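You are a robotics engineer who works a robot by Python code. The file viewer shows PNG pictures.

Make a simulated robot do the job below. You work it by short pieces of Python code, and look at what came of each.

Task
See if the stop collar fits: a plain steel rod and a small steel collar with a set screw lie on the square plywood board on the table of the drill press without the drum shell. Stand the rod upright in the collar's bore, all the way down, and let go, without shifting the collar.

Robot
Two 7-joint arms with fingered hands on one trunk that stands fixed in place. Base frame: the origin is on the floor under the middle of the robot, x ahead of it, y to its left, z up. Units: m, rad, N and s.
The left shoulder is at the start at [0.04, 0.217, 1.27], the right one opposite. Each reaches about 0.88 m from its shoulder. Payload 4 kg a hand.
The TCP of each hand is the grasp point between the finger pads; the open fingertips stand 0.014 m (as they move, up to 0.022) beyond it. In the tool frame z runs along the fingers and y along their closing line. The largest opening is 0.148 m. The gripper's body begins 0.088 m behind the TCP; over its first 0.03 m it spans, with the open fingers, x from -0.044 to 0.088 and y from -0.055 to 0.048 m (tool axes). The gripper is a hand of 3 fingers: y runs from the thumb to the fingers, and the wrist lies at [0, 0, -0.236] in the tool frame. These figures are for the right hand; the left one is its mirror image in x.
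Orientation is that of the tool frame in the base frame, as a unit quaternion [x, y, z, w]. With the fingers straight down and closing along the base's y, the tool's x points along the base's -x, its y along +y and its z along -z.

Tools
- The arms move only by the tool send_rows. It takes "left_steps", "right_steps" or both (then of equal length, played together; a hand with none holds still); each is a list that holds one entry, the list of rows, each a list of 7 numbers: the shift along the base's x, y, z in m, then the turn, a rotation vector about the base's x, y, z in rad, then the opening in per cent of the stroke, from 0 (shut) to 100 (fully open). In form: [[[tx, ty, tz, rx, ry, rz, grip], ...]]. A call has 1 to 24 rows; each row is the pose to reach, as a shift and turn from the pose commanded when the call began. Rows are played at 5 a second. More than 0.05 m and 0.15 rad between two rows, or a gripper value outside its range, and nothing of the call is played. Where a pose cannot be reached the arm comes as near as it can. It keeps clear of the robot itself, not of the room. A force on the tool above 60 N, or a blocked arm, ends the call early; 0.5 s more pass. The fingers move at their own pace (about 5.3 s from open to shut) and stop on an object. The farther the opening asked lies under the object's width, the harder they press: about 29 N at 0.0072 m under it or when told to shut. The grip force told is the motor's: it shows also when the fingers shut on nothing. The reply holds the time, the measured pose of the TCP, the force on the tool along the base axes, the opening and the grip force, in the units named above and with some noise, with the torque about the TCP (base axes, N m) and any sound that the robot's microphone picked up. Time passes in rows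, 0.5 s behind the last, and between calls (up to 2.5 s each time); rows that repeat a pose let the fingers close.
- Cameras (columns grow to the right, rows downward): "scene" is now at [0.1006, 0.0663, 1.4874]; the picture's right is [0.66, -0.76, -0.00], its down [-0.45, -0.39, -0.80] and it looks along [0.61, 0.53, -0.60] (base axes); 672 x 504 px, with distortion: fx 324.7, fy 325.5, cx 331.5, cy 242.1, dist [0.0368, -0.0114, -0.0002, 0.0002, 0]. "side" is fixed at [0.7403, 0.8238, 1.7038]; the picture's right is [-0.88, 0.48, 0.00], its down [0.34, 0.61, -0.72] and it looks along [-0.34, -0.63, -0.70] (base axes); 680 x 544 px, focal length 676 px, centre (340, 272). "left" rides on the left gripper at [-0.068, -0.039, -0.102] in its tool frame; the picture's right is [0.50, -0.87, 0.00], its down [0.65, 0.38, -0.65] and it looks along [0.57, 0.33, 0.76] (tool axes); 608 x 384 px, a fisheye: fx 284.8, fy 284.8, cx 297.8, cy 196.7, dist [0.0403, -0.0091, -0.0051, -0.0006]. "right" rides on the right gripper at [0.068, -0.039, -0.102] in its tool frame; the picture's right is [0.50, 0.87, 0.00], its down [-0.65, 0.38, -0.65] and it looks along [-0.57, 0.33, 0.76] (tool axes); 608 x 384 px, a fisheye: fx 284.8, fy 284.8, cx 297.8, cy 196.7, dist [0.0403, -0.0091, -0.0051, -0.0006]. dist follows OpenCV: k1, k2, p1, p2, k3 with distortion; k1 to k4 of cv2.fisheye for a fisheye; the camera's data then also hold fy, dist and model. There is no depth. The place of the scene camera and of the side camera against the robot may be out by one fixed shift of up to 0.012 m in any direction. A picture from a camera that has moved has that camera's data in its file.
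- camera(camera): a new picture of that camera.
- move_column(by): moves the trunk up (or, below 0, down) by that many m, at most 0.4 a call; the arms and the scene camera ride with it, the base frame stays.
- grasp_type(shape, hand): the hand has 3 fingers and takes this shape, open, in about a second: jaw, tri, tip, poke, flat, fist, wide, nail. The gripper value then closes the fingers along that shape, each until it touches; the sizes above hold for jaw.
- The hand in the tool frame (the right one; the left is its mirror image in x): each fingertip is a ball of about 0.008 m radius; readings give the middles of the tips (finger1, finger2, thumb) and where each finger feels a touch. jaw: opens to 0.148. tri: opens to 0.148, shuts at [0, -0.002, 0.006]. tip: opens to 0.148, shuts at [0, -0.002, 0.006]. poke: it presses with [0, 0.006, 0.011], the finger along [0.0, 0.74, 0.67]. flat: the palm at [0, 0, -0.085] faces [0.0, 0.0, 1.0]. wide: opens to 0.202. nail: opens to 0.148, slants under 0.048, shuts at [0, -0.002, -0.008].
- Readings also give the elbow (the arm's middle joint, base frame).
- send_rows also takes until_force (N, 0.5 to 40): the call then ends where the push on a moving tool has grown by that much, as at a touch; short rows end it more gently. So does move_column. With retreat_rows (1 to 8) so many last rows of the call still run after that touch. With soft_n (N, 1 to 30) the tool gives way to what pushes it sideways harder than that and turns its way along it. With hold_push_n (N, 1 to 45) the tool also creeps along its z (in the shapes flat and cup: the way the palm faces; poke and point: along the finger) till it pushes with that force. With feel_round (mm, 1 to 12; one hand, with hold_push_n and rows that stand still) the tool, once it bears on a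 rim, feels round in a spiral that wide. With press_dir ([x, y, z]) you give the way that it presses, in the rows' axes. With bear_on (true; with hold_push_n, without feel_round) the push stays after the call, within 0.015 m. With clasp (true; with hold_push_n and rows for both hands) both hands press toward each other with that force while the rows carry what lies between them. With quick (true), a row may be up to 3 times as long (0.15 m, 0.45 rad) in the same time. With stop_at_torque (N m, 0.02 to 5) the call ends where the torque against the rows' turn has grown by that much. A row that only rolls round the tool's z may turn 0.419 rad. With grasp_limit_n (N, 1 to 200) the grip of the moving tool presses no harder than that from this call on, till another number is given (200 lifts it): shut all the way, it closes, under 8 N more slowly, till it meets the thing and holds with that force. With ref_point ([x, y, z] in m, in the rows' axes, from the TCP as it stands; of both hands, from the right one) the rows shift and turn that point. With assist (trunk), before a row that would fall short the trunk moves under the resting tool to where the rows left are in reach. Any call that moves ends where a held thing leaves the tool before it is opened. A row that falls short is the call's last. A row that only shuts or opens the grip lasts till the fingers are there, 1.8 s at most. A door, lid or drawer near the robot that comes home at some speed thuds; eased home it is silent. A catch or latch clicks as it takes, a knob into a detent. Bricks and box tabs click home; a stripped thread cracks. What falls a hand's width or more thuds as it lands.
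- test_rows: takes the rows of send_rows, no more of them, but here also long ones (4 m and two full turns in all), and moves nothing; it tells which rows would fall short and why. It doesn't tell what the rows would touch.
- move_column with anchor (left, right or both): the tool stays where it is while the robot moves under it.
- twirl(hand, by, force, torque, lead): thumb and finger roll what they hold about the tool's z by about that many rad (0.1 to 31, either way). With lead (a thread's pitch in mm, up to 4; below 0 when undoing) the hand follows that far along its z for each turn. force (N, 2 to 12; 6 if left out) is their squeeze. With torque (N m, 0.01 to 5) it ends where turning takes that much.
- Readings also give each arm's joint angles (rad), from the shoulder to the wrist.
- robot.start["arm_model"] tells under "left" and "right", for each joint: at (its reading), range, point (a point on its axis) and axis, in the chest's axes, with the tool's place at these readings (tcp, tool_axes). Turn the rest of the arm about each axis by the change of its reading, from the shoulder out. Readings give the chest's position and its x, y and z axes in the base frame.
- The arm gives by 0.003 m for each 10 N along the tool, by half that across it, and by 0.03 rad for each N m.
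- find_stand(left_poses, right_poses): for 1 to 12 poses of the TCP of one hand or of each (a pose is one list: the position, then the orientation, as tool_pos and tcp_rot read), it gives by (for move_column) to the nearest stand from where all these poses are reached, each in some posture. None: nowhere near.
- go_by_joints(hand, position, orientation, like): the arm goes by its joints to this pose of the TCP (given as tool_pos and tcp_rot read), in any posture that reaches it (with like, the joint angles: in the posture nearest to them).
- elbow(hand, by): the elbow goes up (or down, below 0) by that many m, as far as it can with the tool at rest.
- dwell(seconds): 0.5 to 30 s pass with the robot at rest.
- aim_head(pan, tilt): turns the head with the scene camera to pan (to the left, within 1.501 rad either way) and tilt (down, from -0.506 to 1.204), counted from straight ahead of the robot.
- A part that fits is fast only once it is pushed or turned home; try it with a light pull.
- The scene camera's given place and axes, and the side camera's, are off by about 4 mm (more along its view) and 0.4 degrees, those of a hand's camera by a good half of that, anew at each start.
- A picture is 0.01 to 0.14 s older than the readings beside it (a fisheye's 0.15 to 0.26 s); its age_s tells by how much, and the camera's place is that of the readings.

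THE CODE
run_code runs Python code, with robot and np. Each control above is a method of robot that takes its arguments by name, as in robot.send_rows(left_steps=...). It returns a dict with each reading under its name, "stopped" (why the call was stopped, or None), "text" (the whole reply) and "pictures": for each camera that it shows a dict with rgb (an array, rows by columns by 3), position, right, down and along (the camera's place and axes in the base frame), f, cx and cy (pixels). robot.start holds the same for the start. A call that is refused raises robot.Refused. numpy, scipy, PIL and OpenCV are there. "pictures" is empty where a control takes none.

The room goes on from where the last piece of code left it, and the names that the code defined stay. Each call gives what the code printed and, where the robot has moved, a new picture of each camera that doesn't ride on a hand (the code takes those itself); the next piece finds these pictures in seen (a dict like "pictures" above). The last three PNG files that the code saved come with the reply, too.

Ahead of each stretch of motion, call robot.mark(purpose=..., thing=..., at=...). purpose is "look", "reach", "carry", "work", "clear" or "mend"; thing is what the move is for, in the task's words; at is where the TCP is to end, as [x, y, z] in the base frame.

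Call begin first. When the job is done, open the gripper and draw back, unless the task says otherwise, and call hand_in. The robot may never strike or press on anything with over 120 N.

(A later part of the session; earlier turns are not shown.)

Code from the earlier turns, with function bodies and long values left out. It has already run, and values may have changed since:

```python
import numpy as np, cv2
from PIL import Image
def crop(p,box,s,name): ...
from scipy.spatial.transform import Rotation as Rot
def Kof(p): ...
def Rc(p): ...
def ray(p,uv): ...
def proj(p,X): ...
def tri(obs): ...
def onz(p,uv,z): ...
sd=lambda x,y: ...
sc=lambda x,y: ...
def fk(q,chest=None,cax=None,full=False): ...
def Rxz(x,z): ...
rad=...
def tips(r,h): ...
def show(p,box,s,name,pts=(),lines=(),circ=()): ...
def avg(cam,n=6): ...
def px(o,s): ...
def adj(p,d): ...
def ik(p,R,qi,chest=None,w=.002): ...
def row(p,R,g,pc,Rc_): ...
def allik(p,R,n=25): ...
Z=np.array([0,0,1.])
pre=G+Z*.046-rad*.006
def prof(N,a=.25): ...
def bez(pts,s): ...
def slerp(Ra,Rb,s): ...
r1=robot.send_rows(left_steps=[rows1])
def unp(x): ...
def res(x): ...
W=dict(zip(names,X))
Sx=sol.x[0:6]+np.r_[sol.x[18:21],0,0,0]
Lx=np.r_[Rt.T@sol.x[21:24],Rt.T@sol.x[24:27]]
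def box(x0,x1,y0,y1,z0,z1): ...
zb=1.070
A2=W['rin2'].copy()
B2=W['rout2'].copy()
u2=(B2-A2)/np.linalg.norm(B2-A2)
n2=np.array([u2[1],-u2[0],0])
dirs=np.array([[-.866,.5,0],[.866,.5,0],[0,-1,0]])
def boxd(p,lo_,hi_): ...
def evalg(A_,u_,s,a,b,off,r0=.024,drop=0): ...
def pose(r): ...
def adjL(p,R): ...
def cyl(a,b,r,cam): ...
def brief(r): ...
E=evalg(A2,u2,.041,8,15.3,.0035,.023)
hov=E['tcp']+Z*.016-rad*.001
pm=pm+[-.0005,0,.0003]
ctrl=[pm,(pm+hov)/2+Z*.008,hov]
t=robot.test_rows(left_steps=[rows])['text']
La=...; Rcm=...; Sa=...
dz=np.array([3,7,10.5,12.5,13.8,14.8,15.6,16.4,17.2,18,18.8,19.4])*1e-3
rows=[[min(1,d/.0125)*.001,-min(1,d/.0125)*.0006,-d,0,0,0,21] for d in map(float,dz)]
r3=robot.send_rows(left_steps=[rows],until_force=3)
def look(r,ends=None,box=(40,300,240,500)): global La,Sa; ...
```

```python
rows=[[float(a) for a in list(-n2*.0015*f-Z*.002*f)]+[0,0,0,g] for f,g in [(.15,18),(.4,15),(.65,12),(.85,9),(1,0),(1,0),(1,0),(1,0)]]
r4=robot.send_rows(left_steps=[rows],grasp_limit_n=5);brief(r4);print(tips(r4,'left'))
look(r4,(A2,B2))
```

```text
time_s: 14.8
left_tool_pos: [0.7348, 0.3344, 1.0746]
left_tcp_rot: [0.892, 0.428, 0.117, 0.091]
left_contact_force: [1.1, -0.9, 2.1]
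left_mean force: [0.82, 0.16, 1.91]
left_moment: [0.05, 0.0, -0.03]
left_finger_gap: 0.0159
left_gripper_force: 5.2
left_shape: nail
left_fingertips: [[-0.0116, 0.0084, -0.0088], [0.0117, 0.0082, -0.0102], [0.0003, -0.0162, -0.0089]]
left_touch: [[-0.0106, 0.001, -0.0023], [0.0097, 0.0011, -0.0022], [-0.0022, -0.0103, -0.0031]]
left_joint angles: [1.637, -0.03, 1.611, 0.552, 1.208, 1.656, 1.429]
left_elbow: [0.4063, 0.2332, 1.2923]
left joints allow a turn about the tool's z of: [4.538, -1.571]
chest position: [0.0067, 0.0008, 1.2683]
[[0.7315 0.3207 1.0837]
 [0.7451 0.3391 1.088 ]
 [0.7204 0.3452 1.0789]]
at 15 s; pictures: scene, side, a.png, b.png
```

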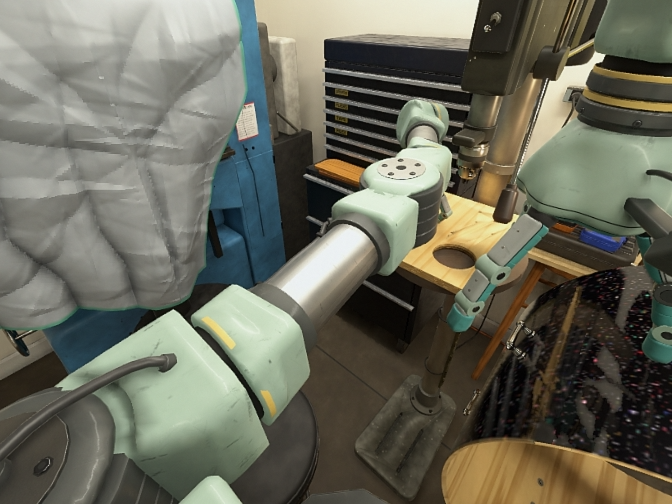

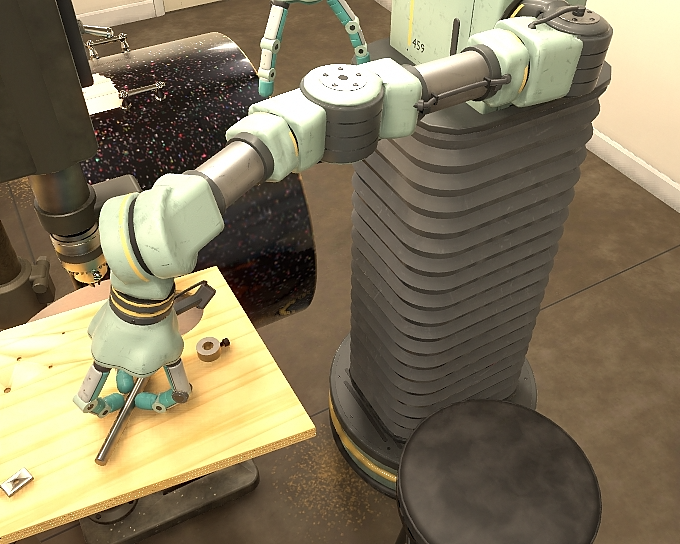

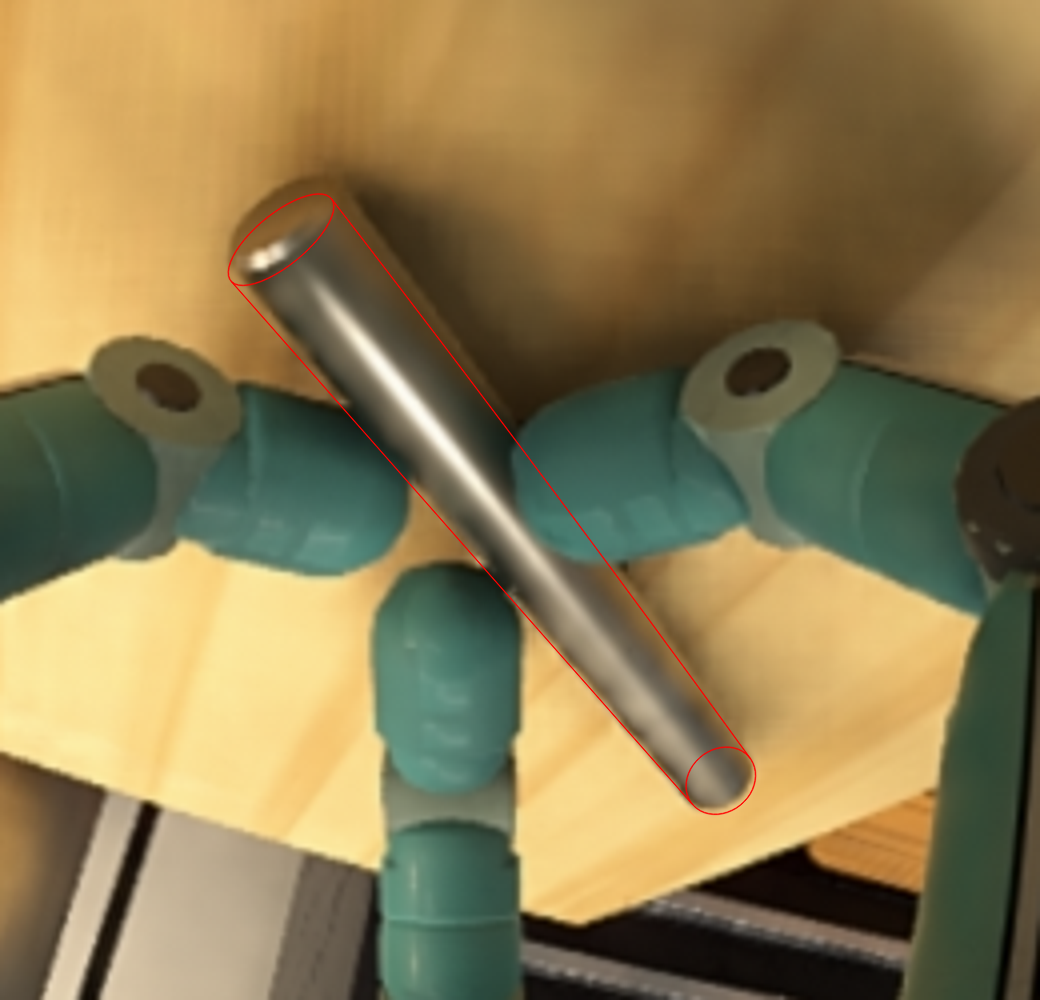

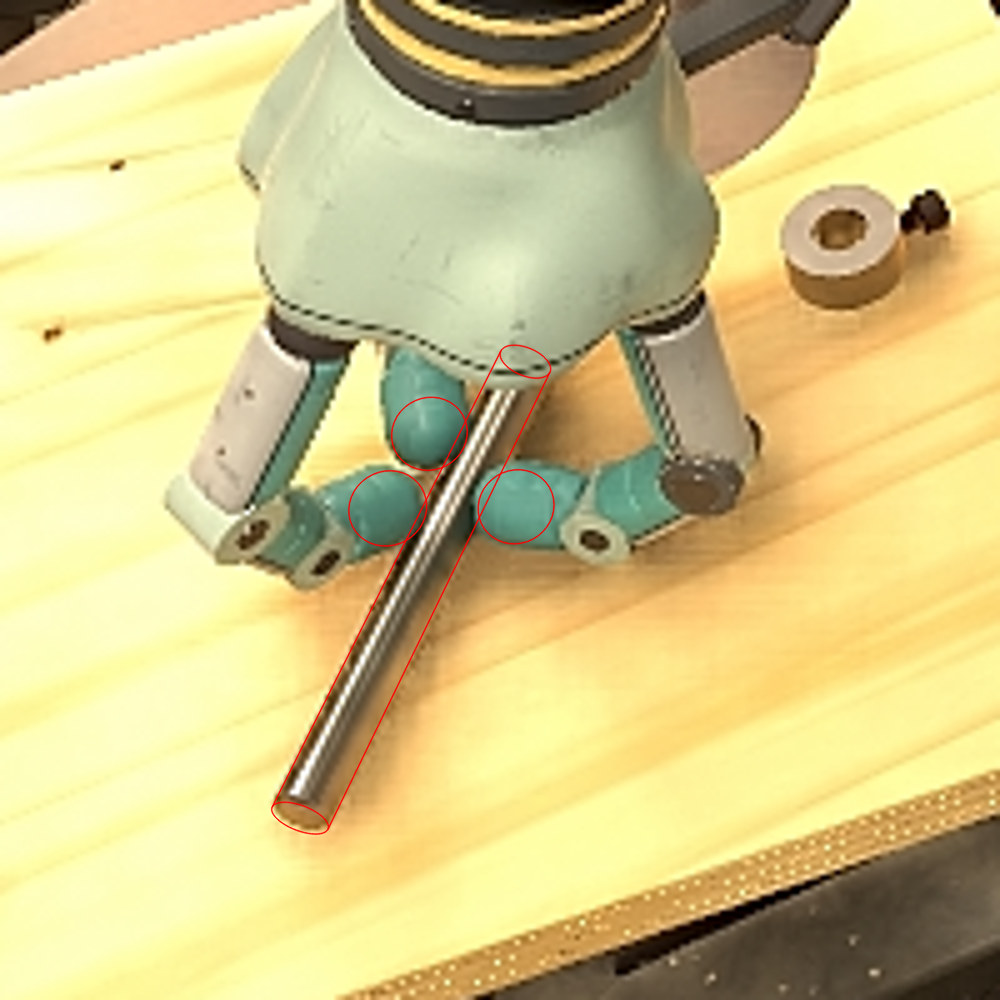

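```python
pm,Rm=pose(r4)
c0=A2+u2*((pm-A2)@u2)
rows=[[0,0,.0003,0,0,0,0],[0,0,.0006,0,0,0,0],[0,0,.002,0,0,0,0]]
sg=np.sign(np.cross(u2,Rm[:,2])@(-n2))
for i,s in enumerate(prof(10,.3)):
    rv=sg*u2*np.radians(12)*s;M=Rot.from_rotvec(rv).as_matrix()
    p=c0-n2*.085*s+Z*.004+M@(pm-c0)
    rows.append([float(a) for a in list(p-pm)+list(rv)]+[0])
print(p,(M@Rm)[:,2]);t=robot.test_rows(left_steps=[rows])['text'];print(t)
robot.mark(purpose='carry',thing='steel rod',at=[float(a) for a in p])
r5=robot.send_rows(left_steps=[rows],grasp_limit_n=10);brief(r5);print(tips(r5,'left'));Rcm=M@Rcm
p5,R5=pose(r5);At=Rm.T@(A2-pm);Bt=Rm.T@(B2-pm);print(At,Bt)
L4=La
look(r5,(p5+R5@At,p5+R5@Bt),box=(100,320,300,520))
Image.fromarray(np.hstack([show(L4,(220,90,400,280),4,None),show(La,(220,90,400,280),4,None)])).save('c.png')
```

```text
[0.6694 0.3892 1.078 ] [ 0.1297  0.0692 -0.9891]
every row is in reach
left fingertips at the last pose, as now bent (base frame): [[0.668, 0.374, 1.085], [0.683, 0.392, 1.089], [0.658, 0.399, 1.085]]
time_s: 16.8
left_tool_pos: [0.7038, 0.3585, 1.0782]
left_tcp_rot: [0.898, 0.426, 0.097, 0.05]
left_contact_force: [-0.6, 0.3, 0.3]
left_moment: [0.02, -0.01, 0.02]
left_finger_gap: 0.0003
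left_gripper_force: 2.0
left_shape: nail
left_fingertips: [[-0.0069, 0.0042, -0.0086], [0.0068, 0.0037, -0.0072], [0.0, -0.0082, -0.0069]]
left_joint angles: [1.646, -0.08, 1.588, 0.721, 1.119, 1.737, 1.278]
left_elbow: [0.4059, 0.2186, 1.2962]
left joints allow a turn about the tool's z of: [4.538, -1.745]
chest position: [0.0068, 0.0007, 1.2683]
stopped in row 8 (left hand): the held thing left the tool; the commanded pose is now the measured one
[[0.7008 0.3506 1.0864]
 [0.7092 0.3615 1.0868]
 [0.6961 0.3637 1.0835]]
[-0.0398 -0.0027 -0.0077] [ 0.0769 -0.0023  0.0084]
at 17 s; pictures: scene, side, a.png, b.png, c.png
```

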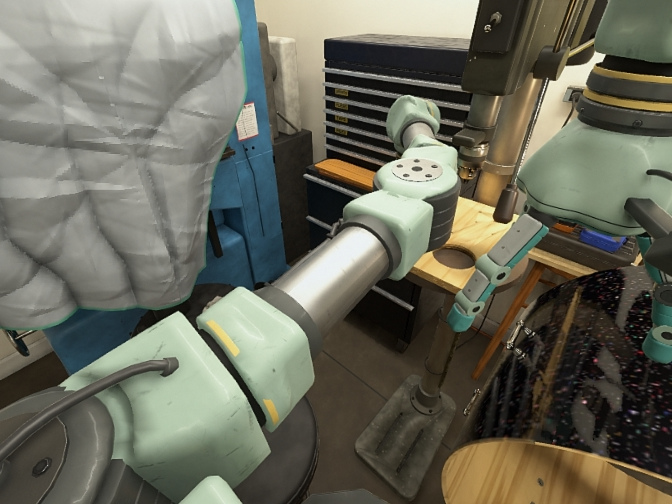

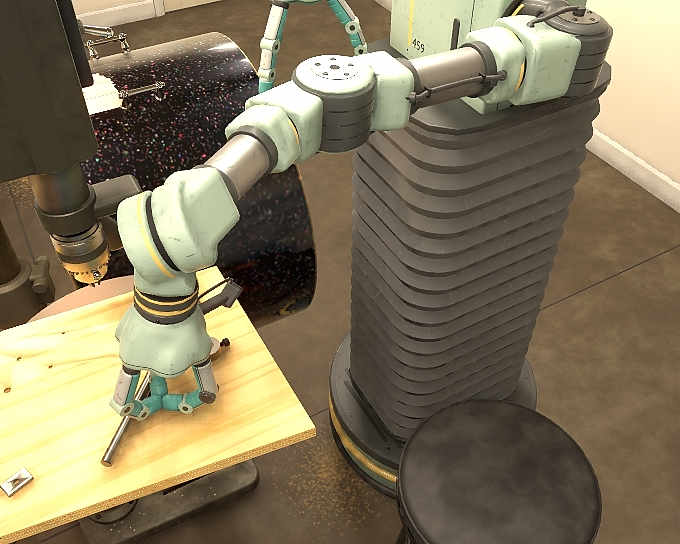

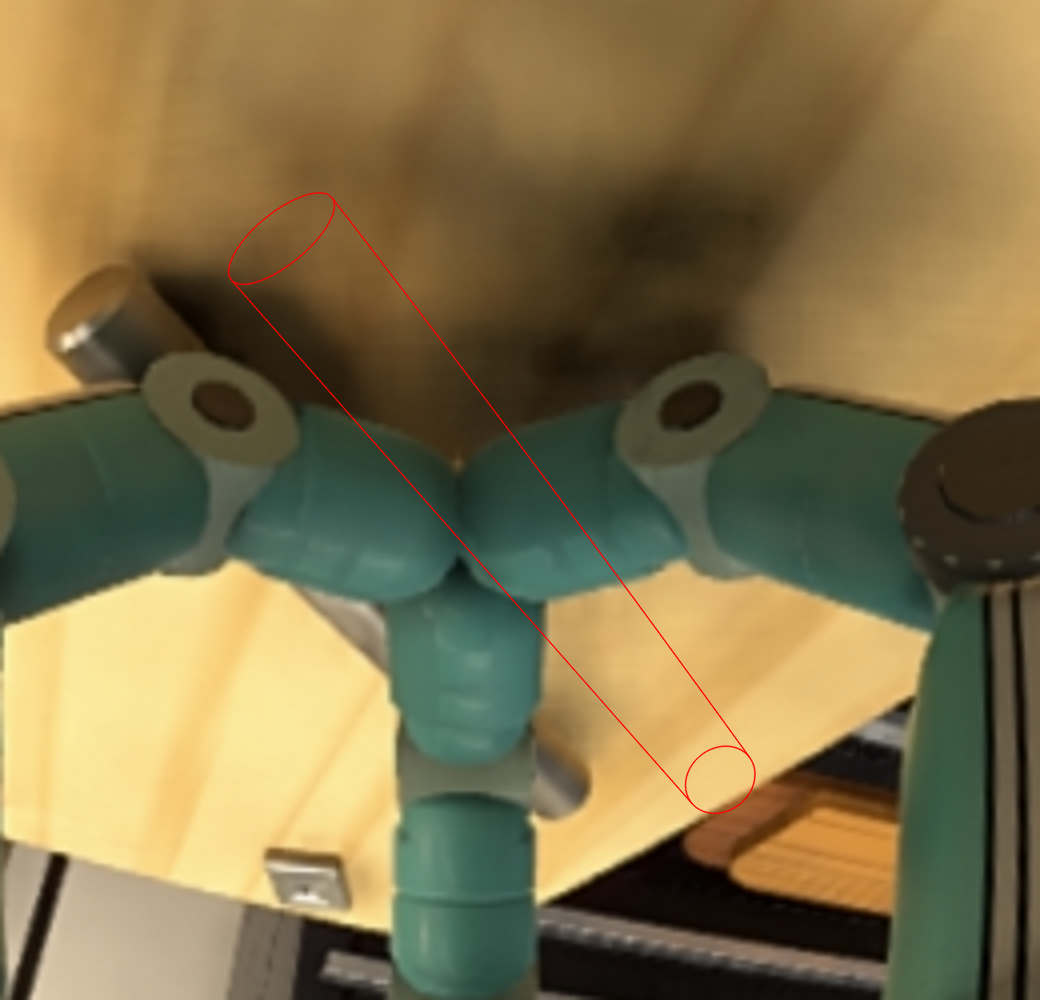

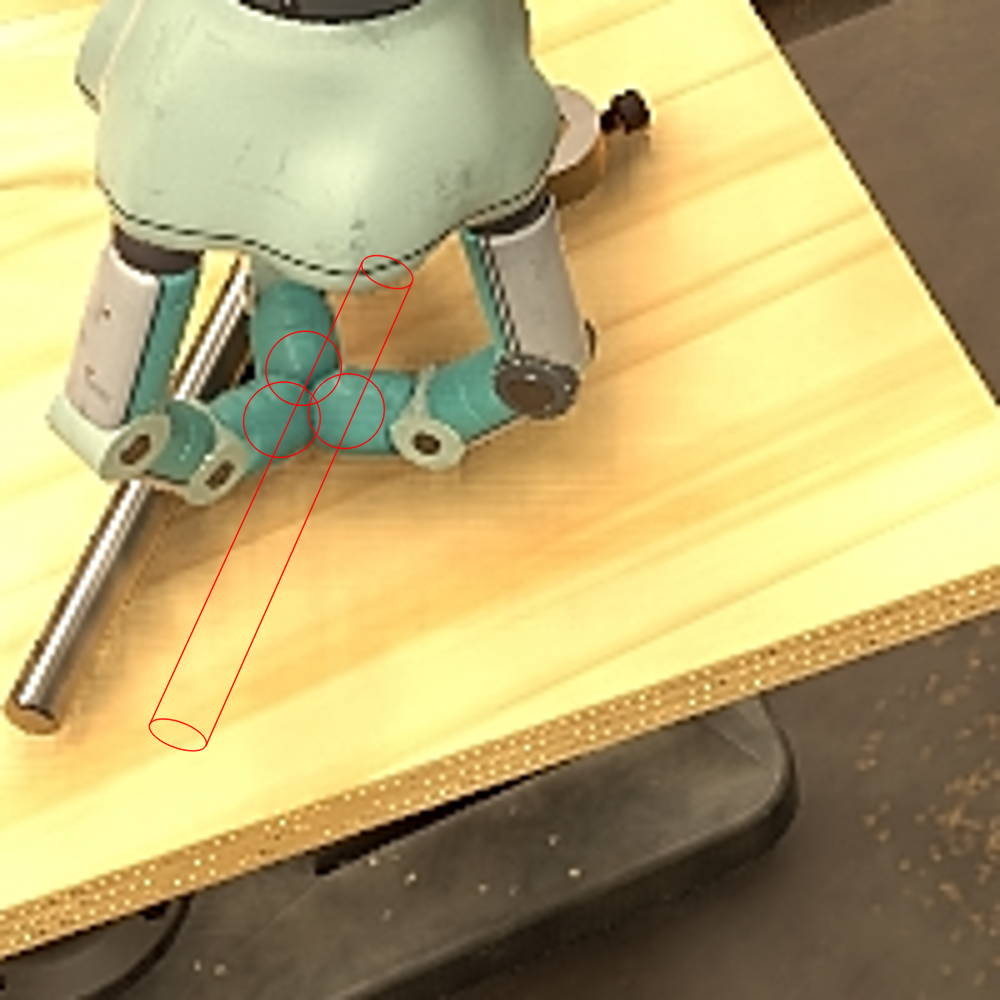

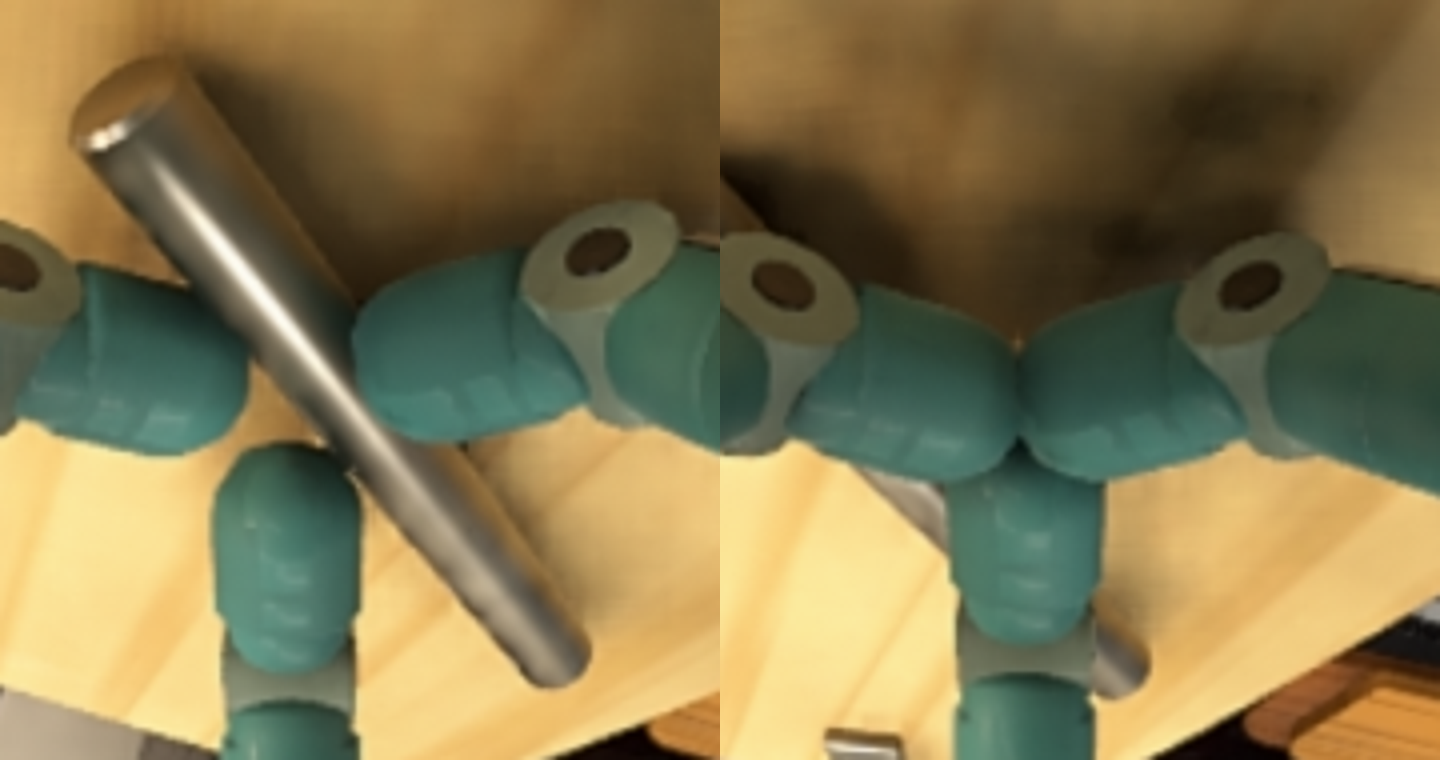

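```python
l4=px((180,60),4)
La=adjL(avg('left'),R5);Sa=adj(avg('side'),Sx)
A3=onz(La,l4(92,308),zb+.006);B3=onz(Sa,px((100,320),5)(32,719),zb+.006);print(A3,B3,np.linalg.norm(B3-A3))
look(r5,(A3,B3),box=(70,320,270,500))
def lowest(R,r0):
    b=(dirs*r0+[0,0,-.0083])@R.T;k=(dirs*(r0+.0203)+[0,0,-.016])@R.T
    return b,k,min((b[:,2]-.008).min(),(k[:,2]-.0107).min())
def Rtilt(xaz,t,az):
    R0_=Rxz([np.cos(np.radians(xaz)),np.sin(np.radians(xaz)),0],-Z);d=np.array([np.cos(np.radians(az)),np.sin(np.radians(az)),0])
    return Rot.from_rotvec(np.cross(-Z,d)*np.radians(t)).as_matrix()@R0_
def rake(f1xy,xaz,t,az,cl,r0=.030):
    R=Rtilt(xaz,t,az);b,k,lw=lowest(R,r0);p=np.r_[f1xy[:2]-b[0,:2],zb+cl-lw];return p,R
def info(p,R,A_,u_,r0=.030):
    n_=np.array([u_[1],-u_[0],0]);b,k,lw=lowest(R,r0);w=p-.236*R[:,2];F=np.c_[u_,n_,Z];o=np.r_[A_[:2],zb]
    print(p,'reach %.4f lug %.3f'%(np.linalg.norm(w-[.04,.217,1.27]),boxd(w,[.652,.246,1.283],[.7,.28,1.303])),'balls',np.round((p+b-o)@F*1e3,1).tolist(),'kn',np.round((p+k-o)@F*1e3).tolist())
u3=(B3-A3)/np.linalg.norm(B3-A3);n3=np.array([u3[1],-u3[0],0]);az3=np.degrees(np.arctan2(u3[1],u3[0]));print(az3)
for D,xaz,t,az in [(-.005,40,29,12),(.03,41,24,14),(.06,44,18,16),(.095,47,11,19)]:
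    p,R=rake(A3+.066*u3+(.014-D)*n3,xaz,t,az,.001);info(p,R,A3-D*n3*(D>0),u3)
```

```text
[0.6955 0.3121 1.076 ] [0.7764 0.3991 1.076 ] 0.11876757803269243
47.0943054248653
[0.7666 0.3762 1.0806] reach 0.6297 lug 0.072 balls [[66.0, 19.0, 10.2], [112.9, 22.1, 32.4], [97.2, -22.6, 11.1]] kn [[45.0, 26.0, 12.0], [124.0, 31.0, 49.0], [98.0, -44.0, 13.0]]
[0.7404 0.4002 1.0782] reach 0.6285 lug 0.097 balls [[66.0, 14.0, 9.2], [114.3, 17.3, 28.0], [96.4, -28.1, 10.3]] kn [[46.0, 21.0, 12.0], [127.0, 27.0, 43.0], [97.0, -50.0, 14.0]]
[0.7168 0.4211 1.076 ] reach 0.6347 lug 0.121 balls [[66.0, 14.0, 9.0], [116.0, 15.6, 23.2], [94.3, -29.6, 9.6]] kn [[46.0, 22.0, 13.0], [130.0, 25.0, 37.0], [94.0, -51.0, 14.0]]
[0.6891 0.4453 1.0739] reach 0.6440 lug 0.151 balls [[66.0, 14.0, 9.0], [117.2, 13.7, 17.8], [92.0, -31.0, 9.3]] kn [[47.0, 24.0, 15.0], [133.0, 23.0, 29.0], [91.0, -52.0, 15.0]]
at 17 s; pictures: a.png, b.png
```

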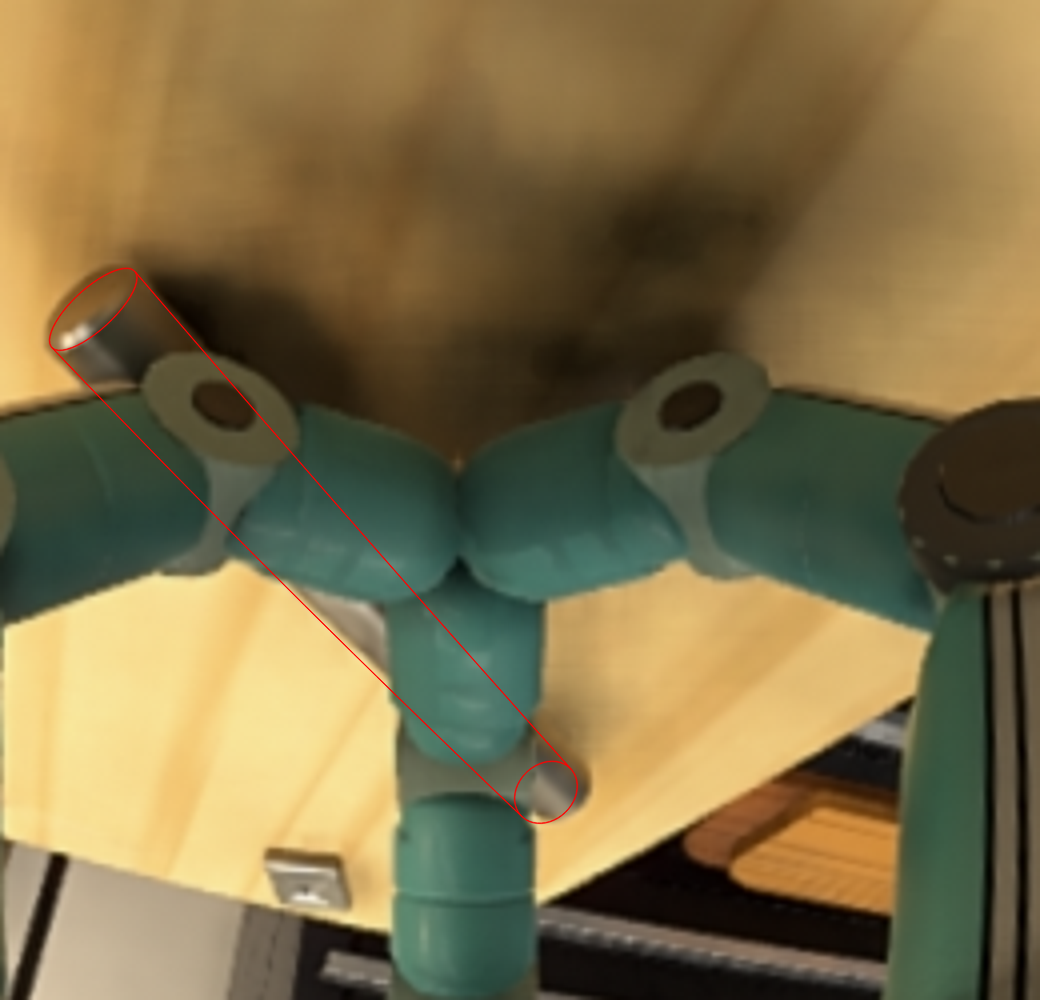

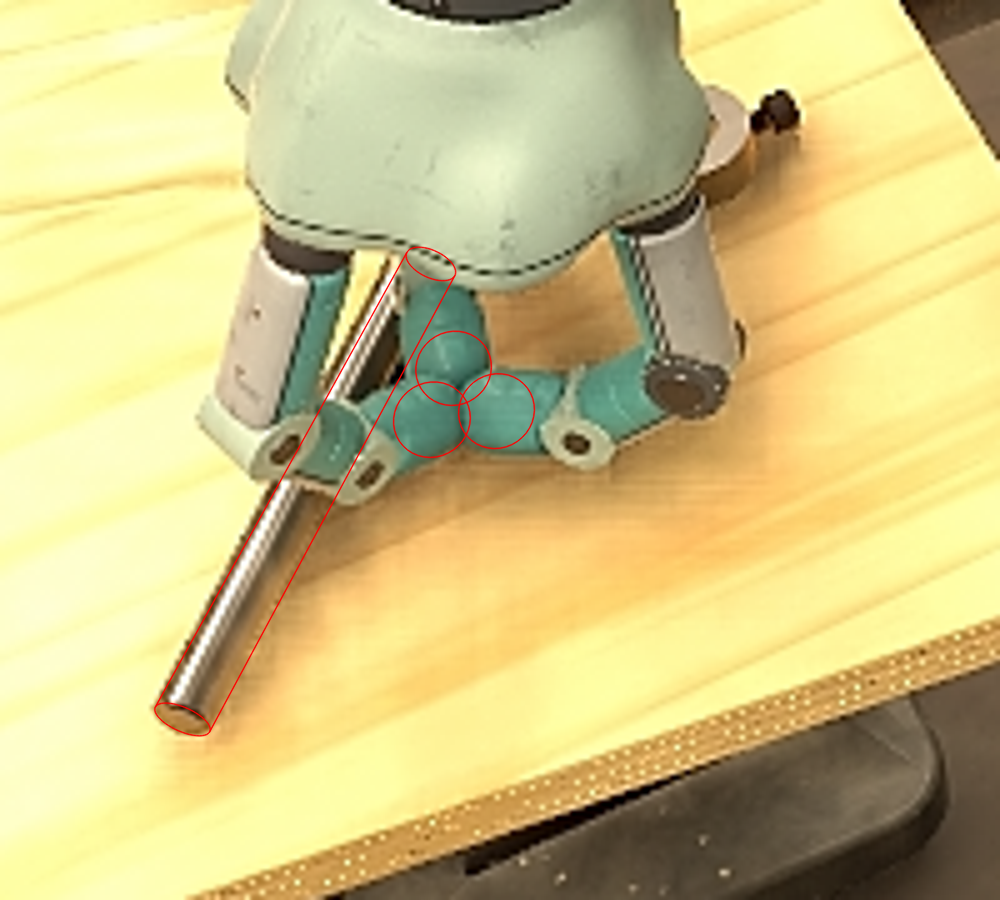

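```python
A3=A3+.0035*n3
u3=(B3-A3)/np.linalg.norm(B3-A3);n3=np.array([u3[1],-u3[0],0]);az3=np.degrees(np.arctan2(u3[1],u3[0]));print(az3)
pk,Rk=rake(A3+.066*u3+.020*n3,41,27.5,12.5,.0015);info(pk,Rk,A3,u3)
ps=[(p5+Z*.005,R5,0),(p5+Z*.012,R5,0)]
ctrl=[p5+Z*.012,p5+Z*.03,pk+Z*.03,pk+Z*.014]
for i,s in enumerate(np.arange(1,10)/9):
    ps.append((bez(ctrl,s),slerp(R5,Rk,3*s*s-2*s**3),29.5))
ps+=[(pk+Z*h,Rk,29.5) for h in(.009,.0045,.0015,0)]
for p,R,g in ps: info(p,R,A3,u3)
rows=[row(p,R,g,p5,R5) for p,R,g in ps]
t=robot.test_rows(left_steps=[rows])['text'];print(t)
if t.startswith('every'):
    robot.mark(purpose='mend',thing='steel rod',at=[float(a) for a in pk])
    r6=robot.send_rows(left_steps=[rows]);brief(r6);print(tips(r6,'left'));info(*pose(r6),A3,u3)
    look(r6,(A3,B3))
```

```text
48.782284676825064
[0.7684 0.375  1.0801] reach 0.6367 lug 0.071 balls [[66.0, 20.0, 10.3], [113.3, 24.0, 31.4], [97.7, -21.2, 10.9]] kn [[45.0, 26.0, 12.0], [125.0, 33.0, 48.0], [98.0, -43.0, 13.0]]
[0.7038 0.3585 1.0832] reach 0.6306 lug 0.081 balls [[13.9, -13.3, 20.5], [65.4, -15.6, 27.3], [38.6, -58.8, 16.1]] kn [[-4.0, -4.0, 27.0], [82.0, -8.0, 39.0], [37.0, -80.0, 20.0]]
[0.7038 0.3585 1.0902] reach 0.6312 lug 0.082 balls [[13.9, -13.3, 27.5], [65.4, -15.6, 34.3], [38.6, -58.8, 23.1]] kn [[-4.0, -4.0, 34.0], [82.0, -8.0, 46.0], [37.0, -80.0, 27.0]]
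[0.706  0.3591 1.0956] reach 0.6318 lug 0.083 balls [[15.6, -12.1, 32.6], [67.0, -14.3, 40.0], [40.6, -57.5, 28.4]] kn [[-3.0, -3.0, 39.0], [83.0, -6.0, 52.0], [39.0, -79.0, 32.0]]
[0.712  0.3606 1.0998] reach 0.6326 lug 0.083 balls [[20.3, -9.1, 36.2], [71.5, -10.6, 44.9], [46.0, -54.1, 32.4]] kn [[2.0, 0.0, 43.0], [88.0, -2.0, 57.0], [45.0, -75.0, 36.0]]
[0.7206 0.3628 1.1028] reach 0.6335 lug 0.081 balls [[27.1, -4.7, 38.3], [78.0, -5.2, 48.9], [53.9, -49.1, 35.0]] kn [[8.0, 4.0, 44.0], [93.0, 3.0, 62.0], [53.0, -70.0, 39.0]]
[0.7307 0.3654 1.1045] reach 0.6344 lug 0.079 balls [[35.3, 0.6, 39.0], [85.6, 1.1, 51.8], [63.2, -43.2, 36.4]] kn [[16.0, 9.0, 44.0], [100.0, 10.0, 65.0], [63.0, -65.0, 40.0]]
[0.7415 0.3681 1.105 ] reach 0.6353 lug 0.077 balls [[43.9, 6.1, 38.2], [93.6, 7.6, 53.5], [73.0, -36.9, 36.5]] kn [[24.0, 14.0, 42.0], [107.0, 16.0, 68.0], [73.0, -58.0, 39.0]]
[0.7517 0.3707 1.1042] reach 0.6361 lug 0.075 balls [[52.2, 11.4, 36.3], [101.1, 13.9, 53.8], [82.3, -31.0, 35.4]] kn [[32.0, 18.0, 40.0], [114.0, 23.0, 69.0], [82.0, -53.0, 38.0]]
[0.7603 0.3729 1.1022] reach 0.6368 lug 0.073 balls [[59.3, 15.8, 33.3], [107.4, 19.1, 52.6], [90.2, -25.9, 33.1]] kn [[39.0, 22.0, 36.0], [119.0, 28.0, 68.0], [91.0, -48.0, 36.0]]
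[0.7662 0.3745 1.0988] reach 0.6373 lug 0.072 balls [[64.2, 18.9, 29.2], [111.7, 22.6, 49.8], [95.7, -22.5, 29.6]] kn [[44.0, 25.0, 31.0], [123.0, 32.0, 66.0], [96.0, -44.0, 32.0]]
[0.7684 0.375  1.0941] reach 0.6373 lug 0.071 balls [[66.0, 20.0, 24.3], [113.3, 24.0, 45.4], [97.7, -21.2, 24.9]] kn [[45.0, 26.0, 26.0], [125.0, 33.0, 62.0], [98.0, -43.0, 27.0]]
[0.7684 0.375  1.0891] reach 0.6370 lug 0.071 balls [[66.0, 20.0, 19.3], [113.3, 24.0, 40.4], [97.7, -21.2, 19.9]] kn [[45.0, 26.0, 21.0], [125.0, 33.0, 57.0], [98.0, -43.0, 22.0]]
[0.7684 0.375  1.0846] reach 0.6368 lug 0.071 balls [[66.0, 20.0, 14.8], [113.3, 24.0, 35.9], [97.7, -21.2, 15.4]] kn [[45.0, 26.0, 17.0], [125.0, 33.0, 52.0], [98.0, -43.0, 18.0]]
[0.7684 0.375  1.0816] reach 0.6367 lug 0.071 balls [[66.0, 20.0, 11.8], [113.3, 24.0, 32.9], [97.7, -21.2, 12.4]] kn [[45.0, 26.0, 14.0], [125.0, 33.0, 49.0], [98.0, -43.0, 15.0]]
[0.7684 0.375  1.0801] reach 0.6367 lug 0.071 balls [[66.0, 20.0, 10.3], [113.3, 24.0, 31.4], [97.7, -21.2, 10.9]] kn [[45.0, 26.0, 12.0], [125.0, 33.0, 48.0], [98.0, -43.0, 13.0]]
every row is in reach
left fingertips at the last pose, as now bent (base frame): [[0.764, 0.367, 1.084], [0.773, 0.376, 1.09], [0.762, 0.381, 1.084]]
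time_s: 20.9
left_tool_pos: [0.7705, 0.3759, 1.079]
left_tcp_rot: [0.91, 0.341, 0.234, 0.032]
left_contact_force: [-0.8, -0.1, -0.1]
left_moment: [0.02, 0.04, 0.01]
left_finger_gap: 0.0418
left_gripper_force: 0.1
left_shape: nail
left_fingertips: [[-0.0261, 0.0144, -0.0075], [0.0244, 0.0151, -0.0077], [0.0, -0.0296, -0.0083]]
left_joint angles: [1.607, -0.049, 1.569, 0.607, 1.339, 1.36, 1.309]
left_elbow: [0.4071, 0.2264, 1.2835]
left joints allow a turn about the tool's z of: [4.363, -1.571]
chest position: [0.0069, 0.0009, 1.2683]
[[0.7587 0.3475 1.0783]
 [0.7923 0.3791 1.099 ]
 [0.7489 0.3977 1.0799]]
[0.7705 0.3759 1.079 ] reach 0.6395 lug 0.072 balls [[68.1, 21.0, 9.1], [115.4, 25.0, 30.1], [99.7, -20.2, 9.8]] kn [[47.0, 27.0, 11.0], [127.0, 34.0, 46.0], [100.0, -42.0, 12.0]]
at 21 s; pictures: scene, side, a.png, b.png
```

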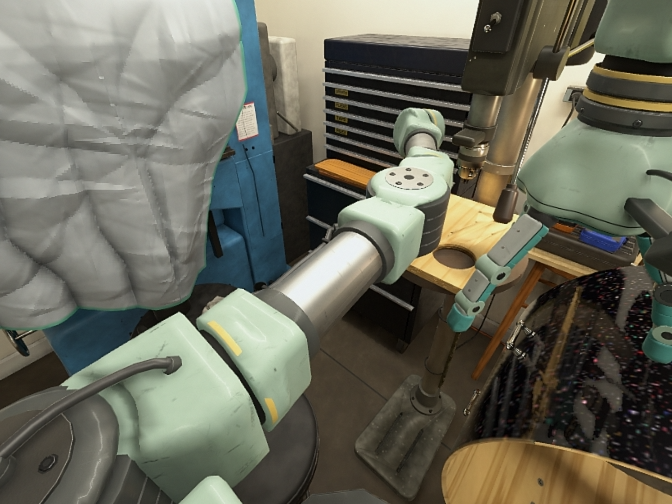

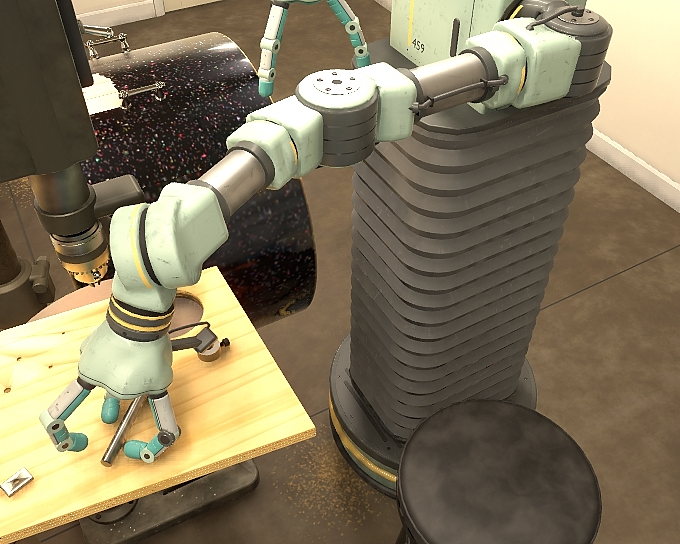

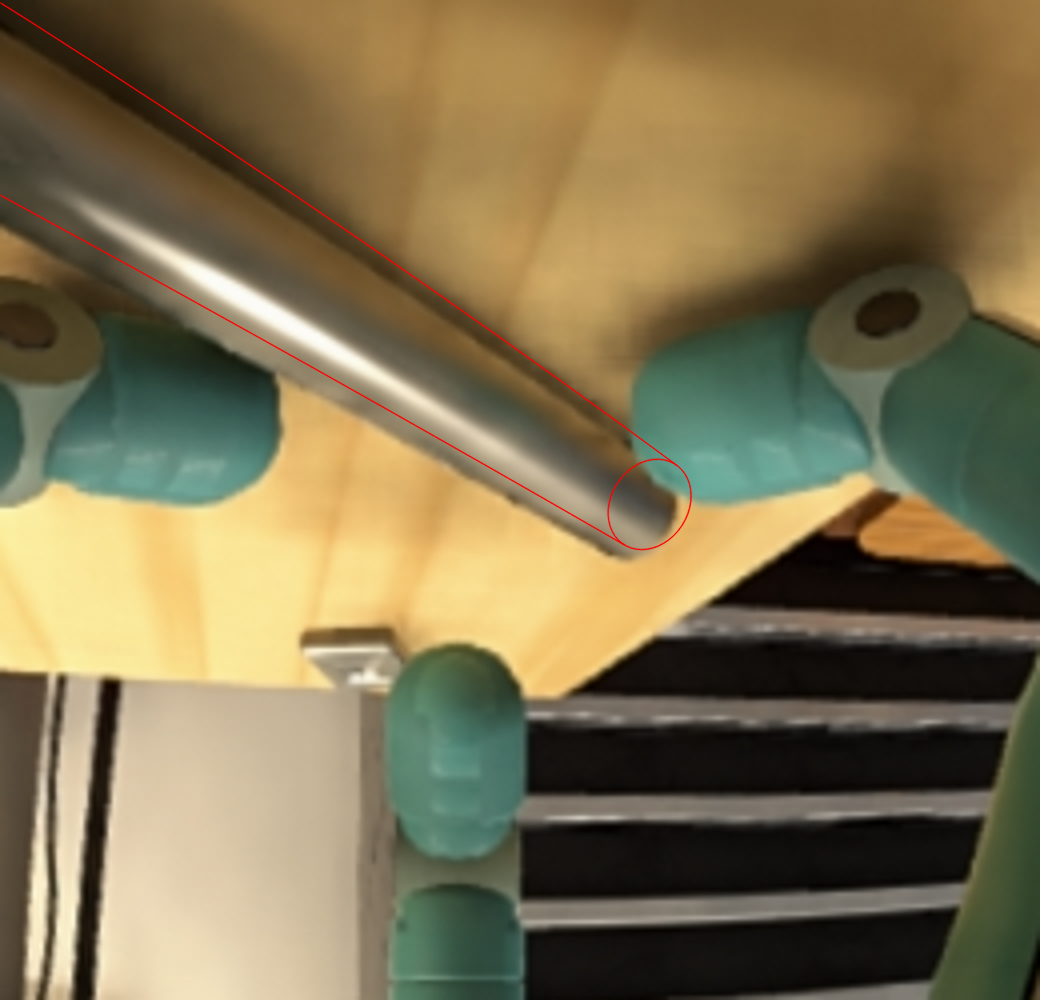

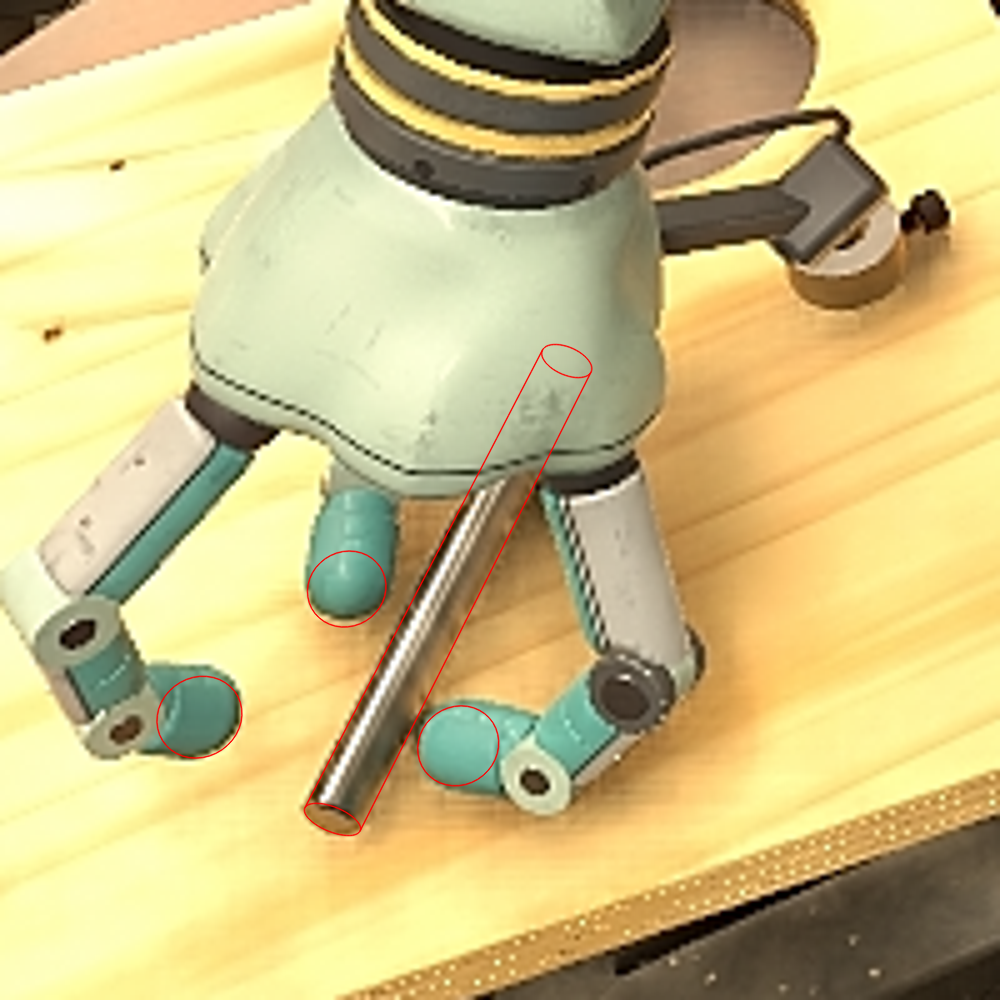

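```python
Ds=[-.006,.03,.06,.095]
def rk(D,sf=.066,cl=.002): return rake(A3+sf*u3+(.014-D)*n3,np.interp(D,Ds,[41,42,45,48]),np.interp(D,Ds,[27.5,22.5,17.5,12]),np.interp(D,Ds,[12.5,14.5,17,20]),cl)
ps=[rk(-.006+.046*s) for s in prof(12,.15)]
rows=[row(p,R,29.5,pk,Rk) for p,R in ps]
robot.mark(purpose='work',thing='steel rod',at=[float(a) for a in rk(.095)[0]])
r7=robot.send_rows(left_steps=[rows],until_force=5);brief(r7);info(*pose(r7),A3,u3);pc,Rcm=ps[-1]
look(r7,(A3-.04*n3,B3-.04*n3),box=(60,320,260,520))
show(La,(0,0,608,384),2,'c.png',lines=cyl(A3-.04*n3,B3-.04*n3,.006,La));
```

```text
time_s: 23.7
left_tool_pos: [0.7341, 0.4072, 1.0778]
left_tcp_rot: [0.915, 0.36, 0.182, 0.019]
left_contact_force: [-0.3, 0.1, -0.2]
left_moment: [-0.05, 0.0, -0.01]
left_finger_gap: 0.0419
left_gripper_force: 0.0
left_shape: nail
left_fingertips: [[-0.0261, 0.0144, -0.0075], [0.0244, 0.0151, -0.0077], [0.0, -0.0296, -0.0083]]
left_joint angles: [1.621, -0.019, 1.559, 0.66, 1.248, 1.508, 1.222]
left_elbow: [0.4067, 0.2402, 1.2886]
left joints allow a turn about the tool's z of: [4.363, -1.745]
chest position: [0.0069, 0.001, 1.2683]
[0.7341 0.4072 1.0778] reach 0.6354 lug 0.104 balls [[68.1, -25.9, 9.7], [117.2, -22.3, 26.3], [98.3, -68.1, 10.6]] kn [[48.0, -19.0, 13.0], [130.0, -13.0, 41.0], [99.0, -89.0, 14.0]]
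at 24 s; pictures: scene, side, a.png, b.png, c.png
```

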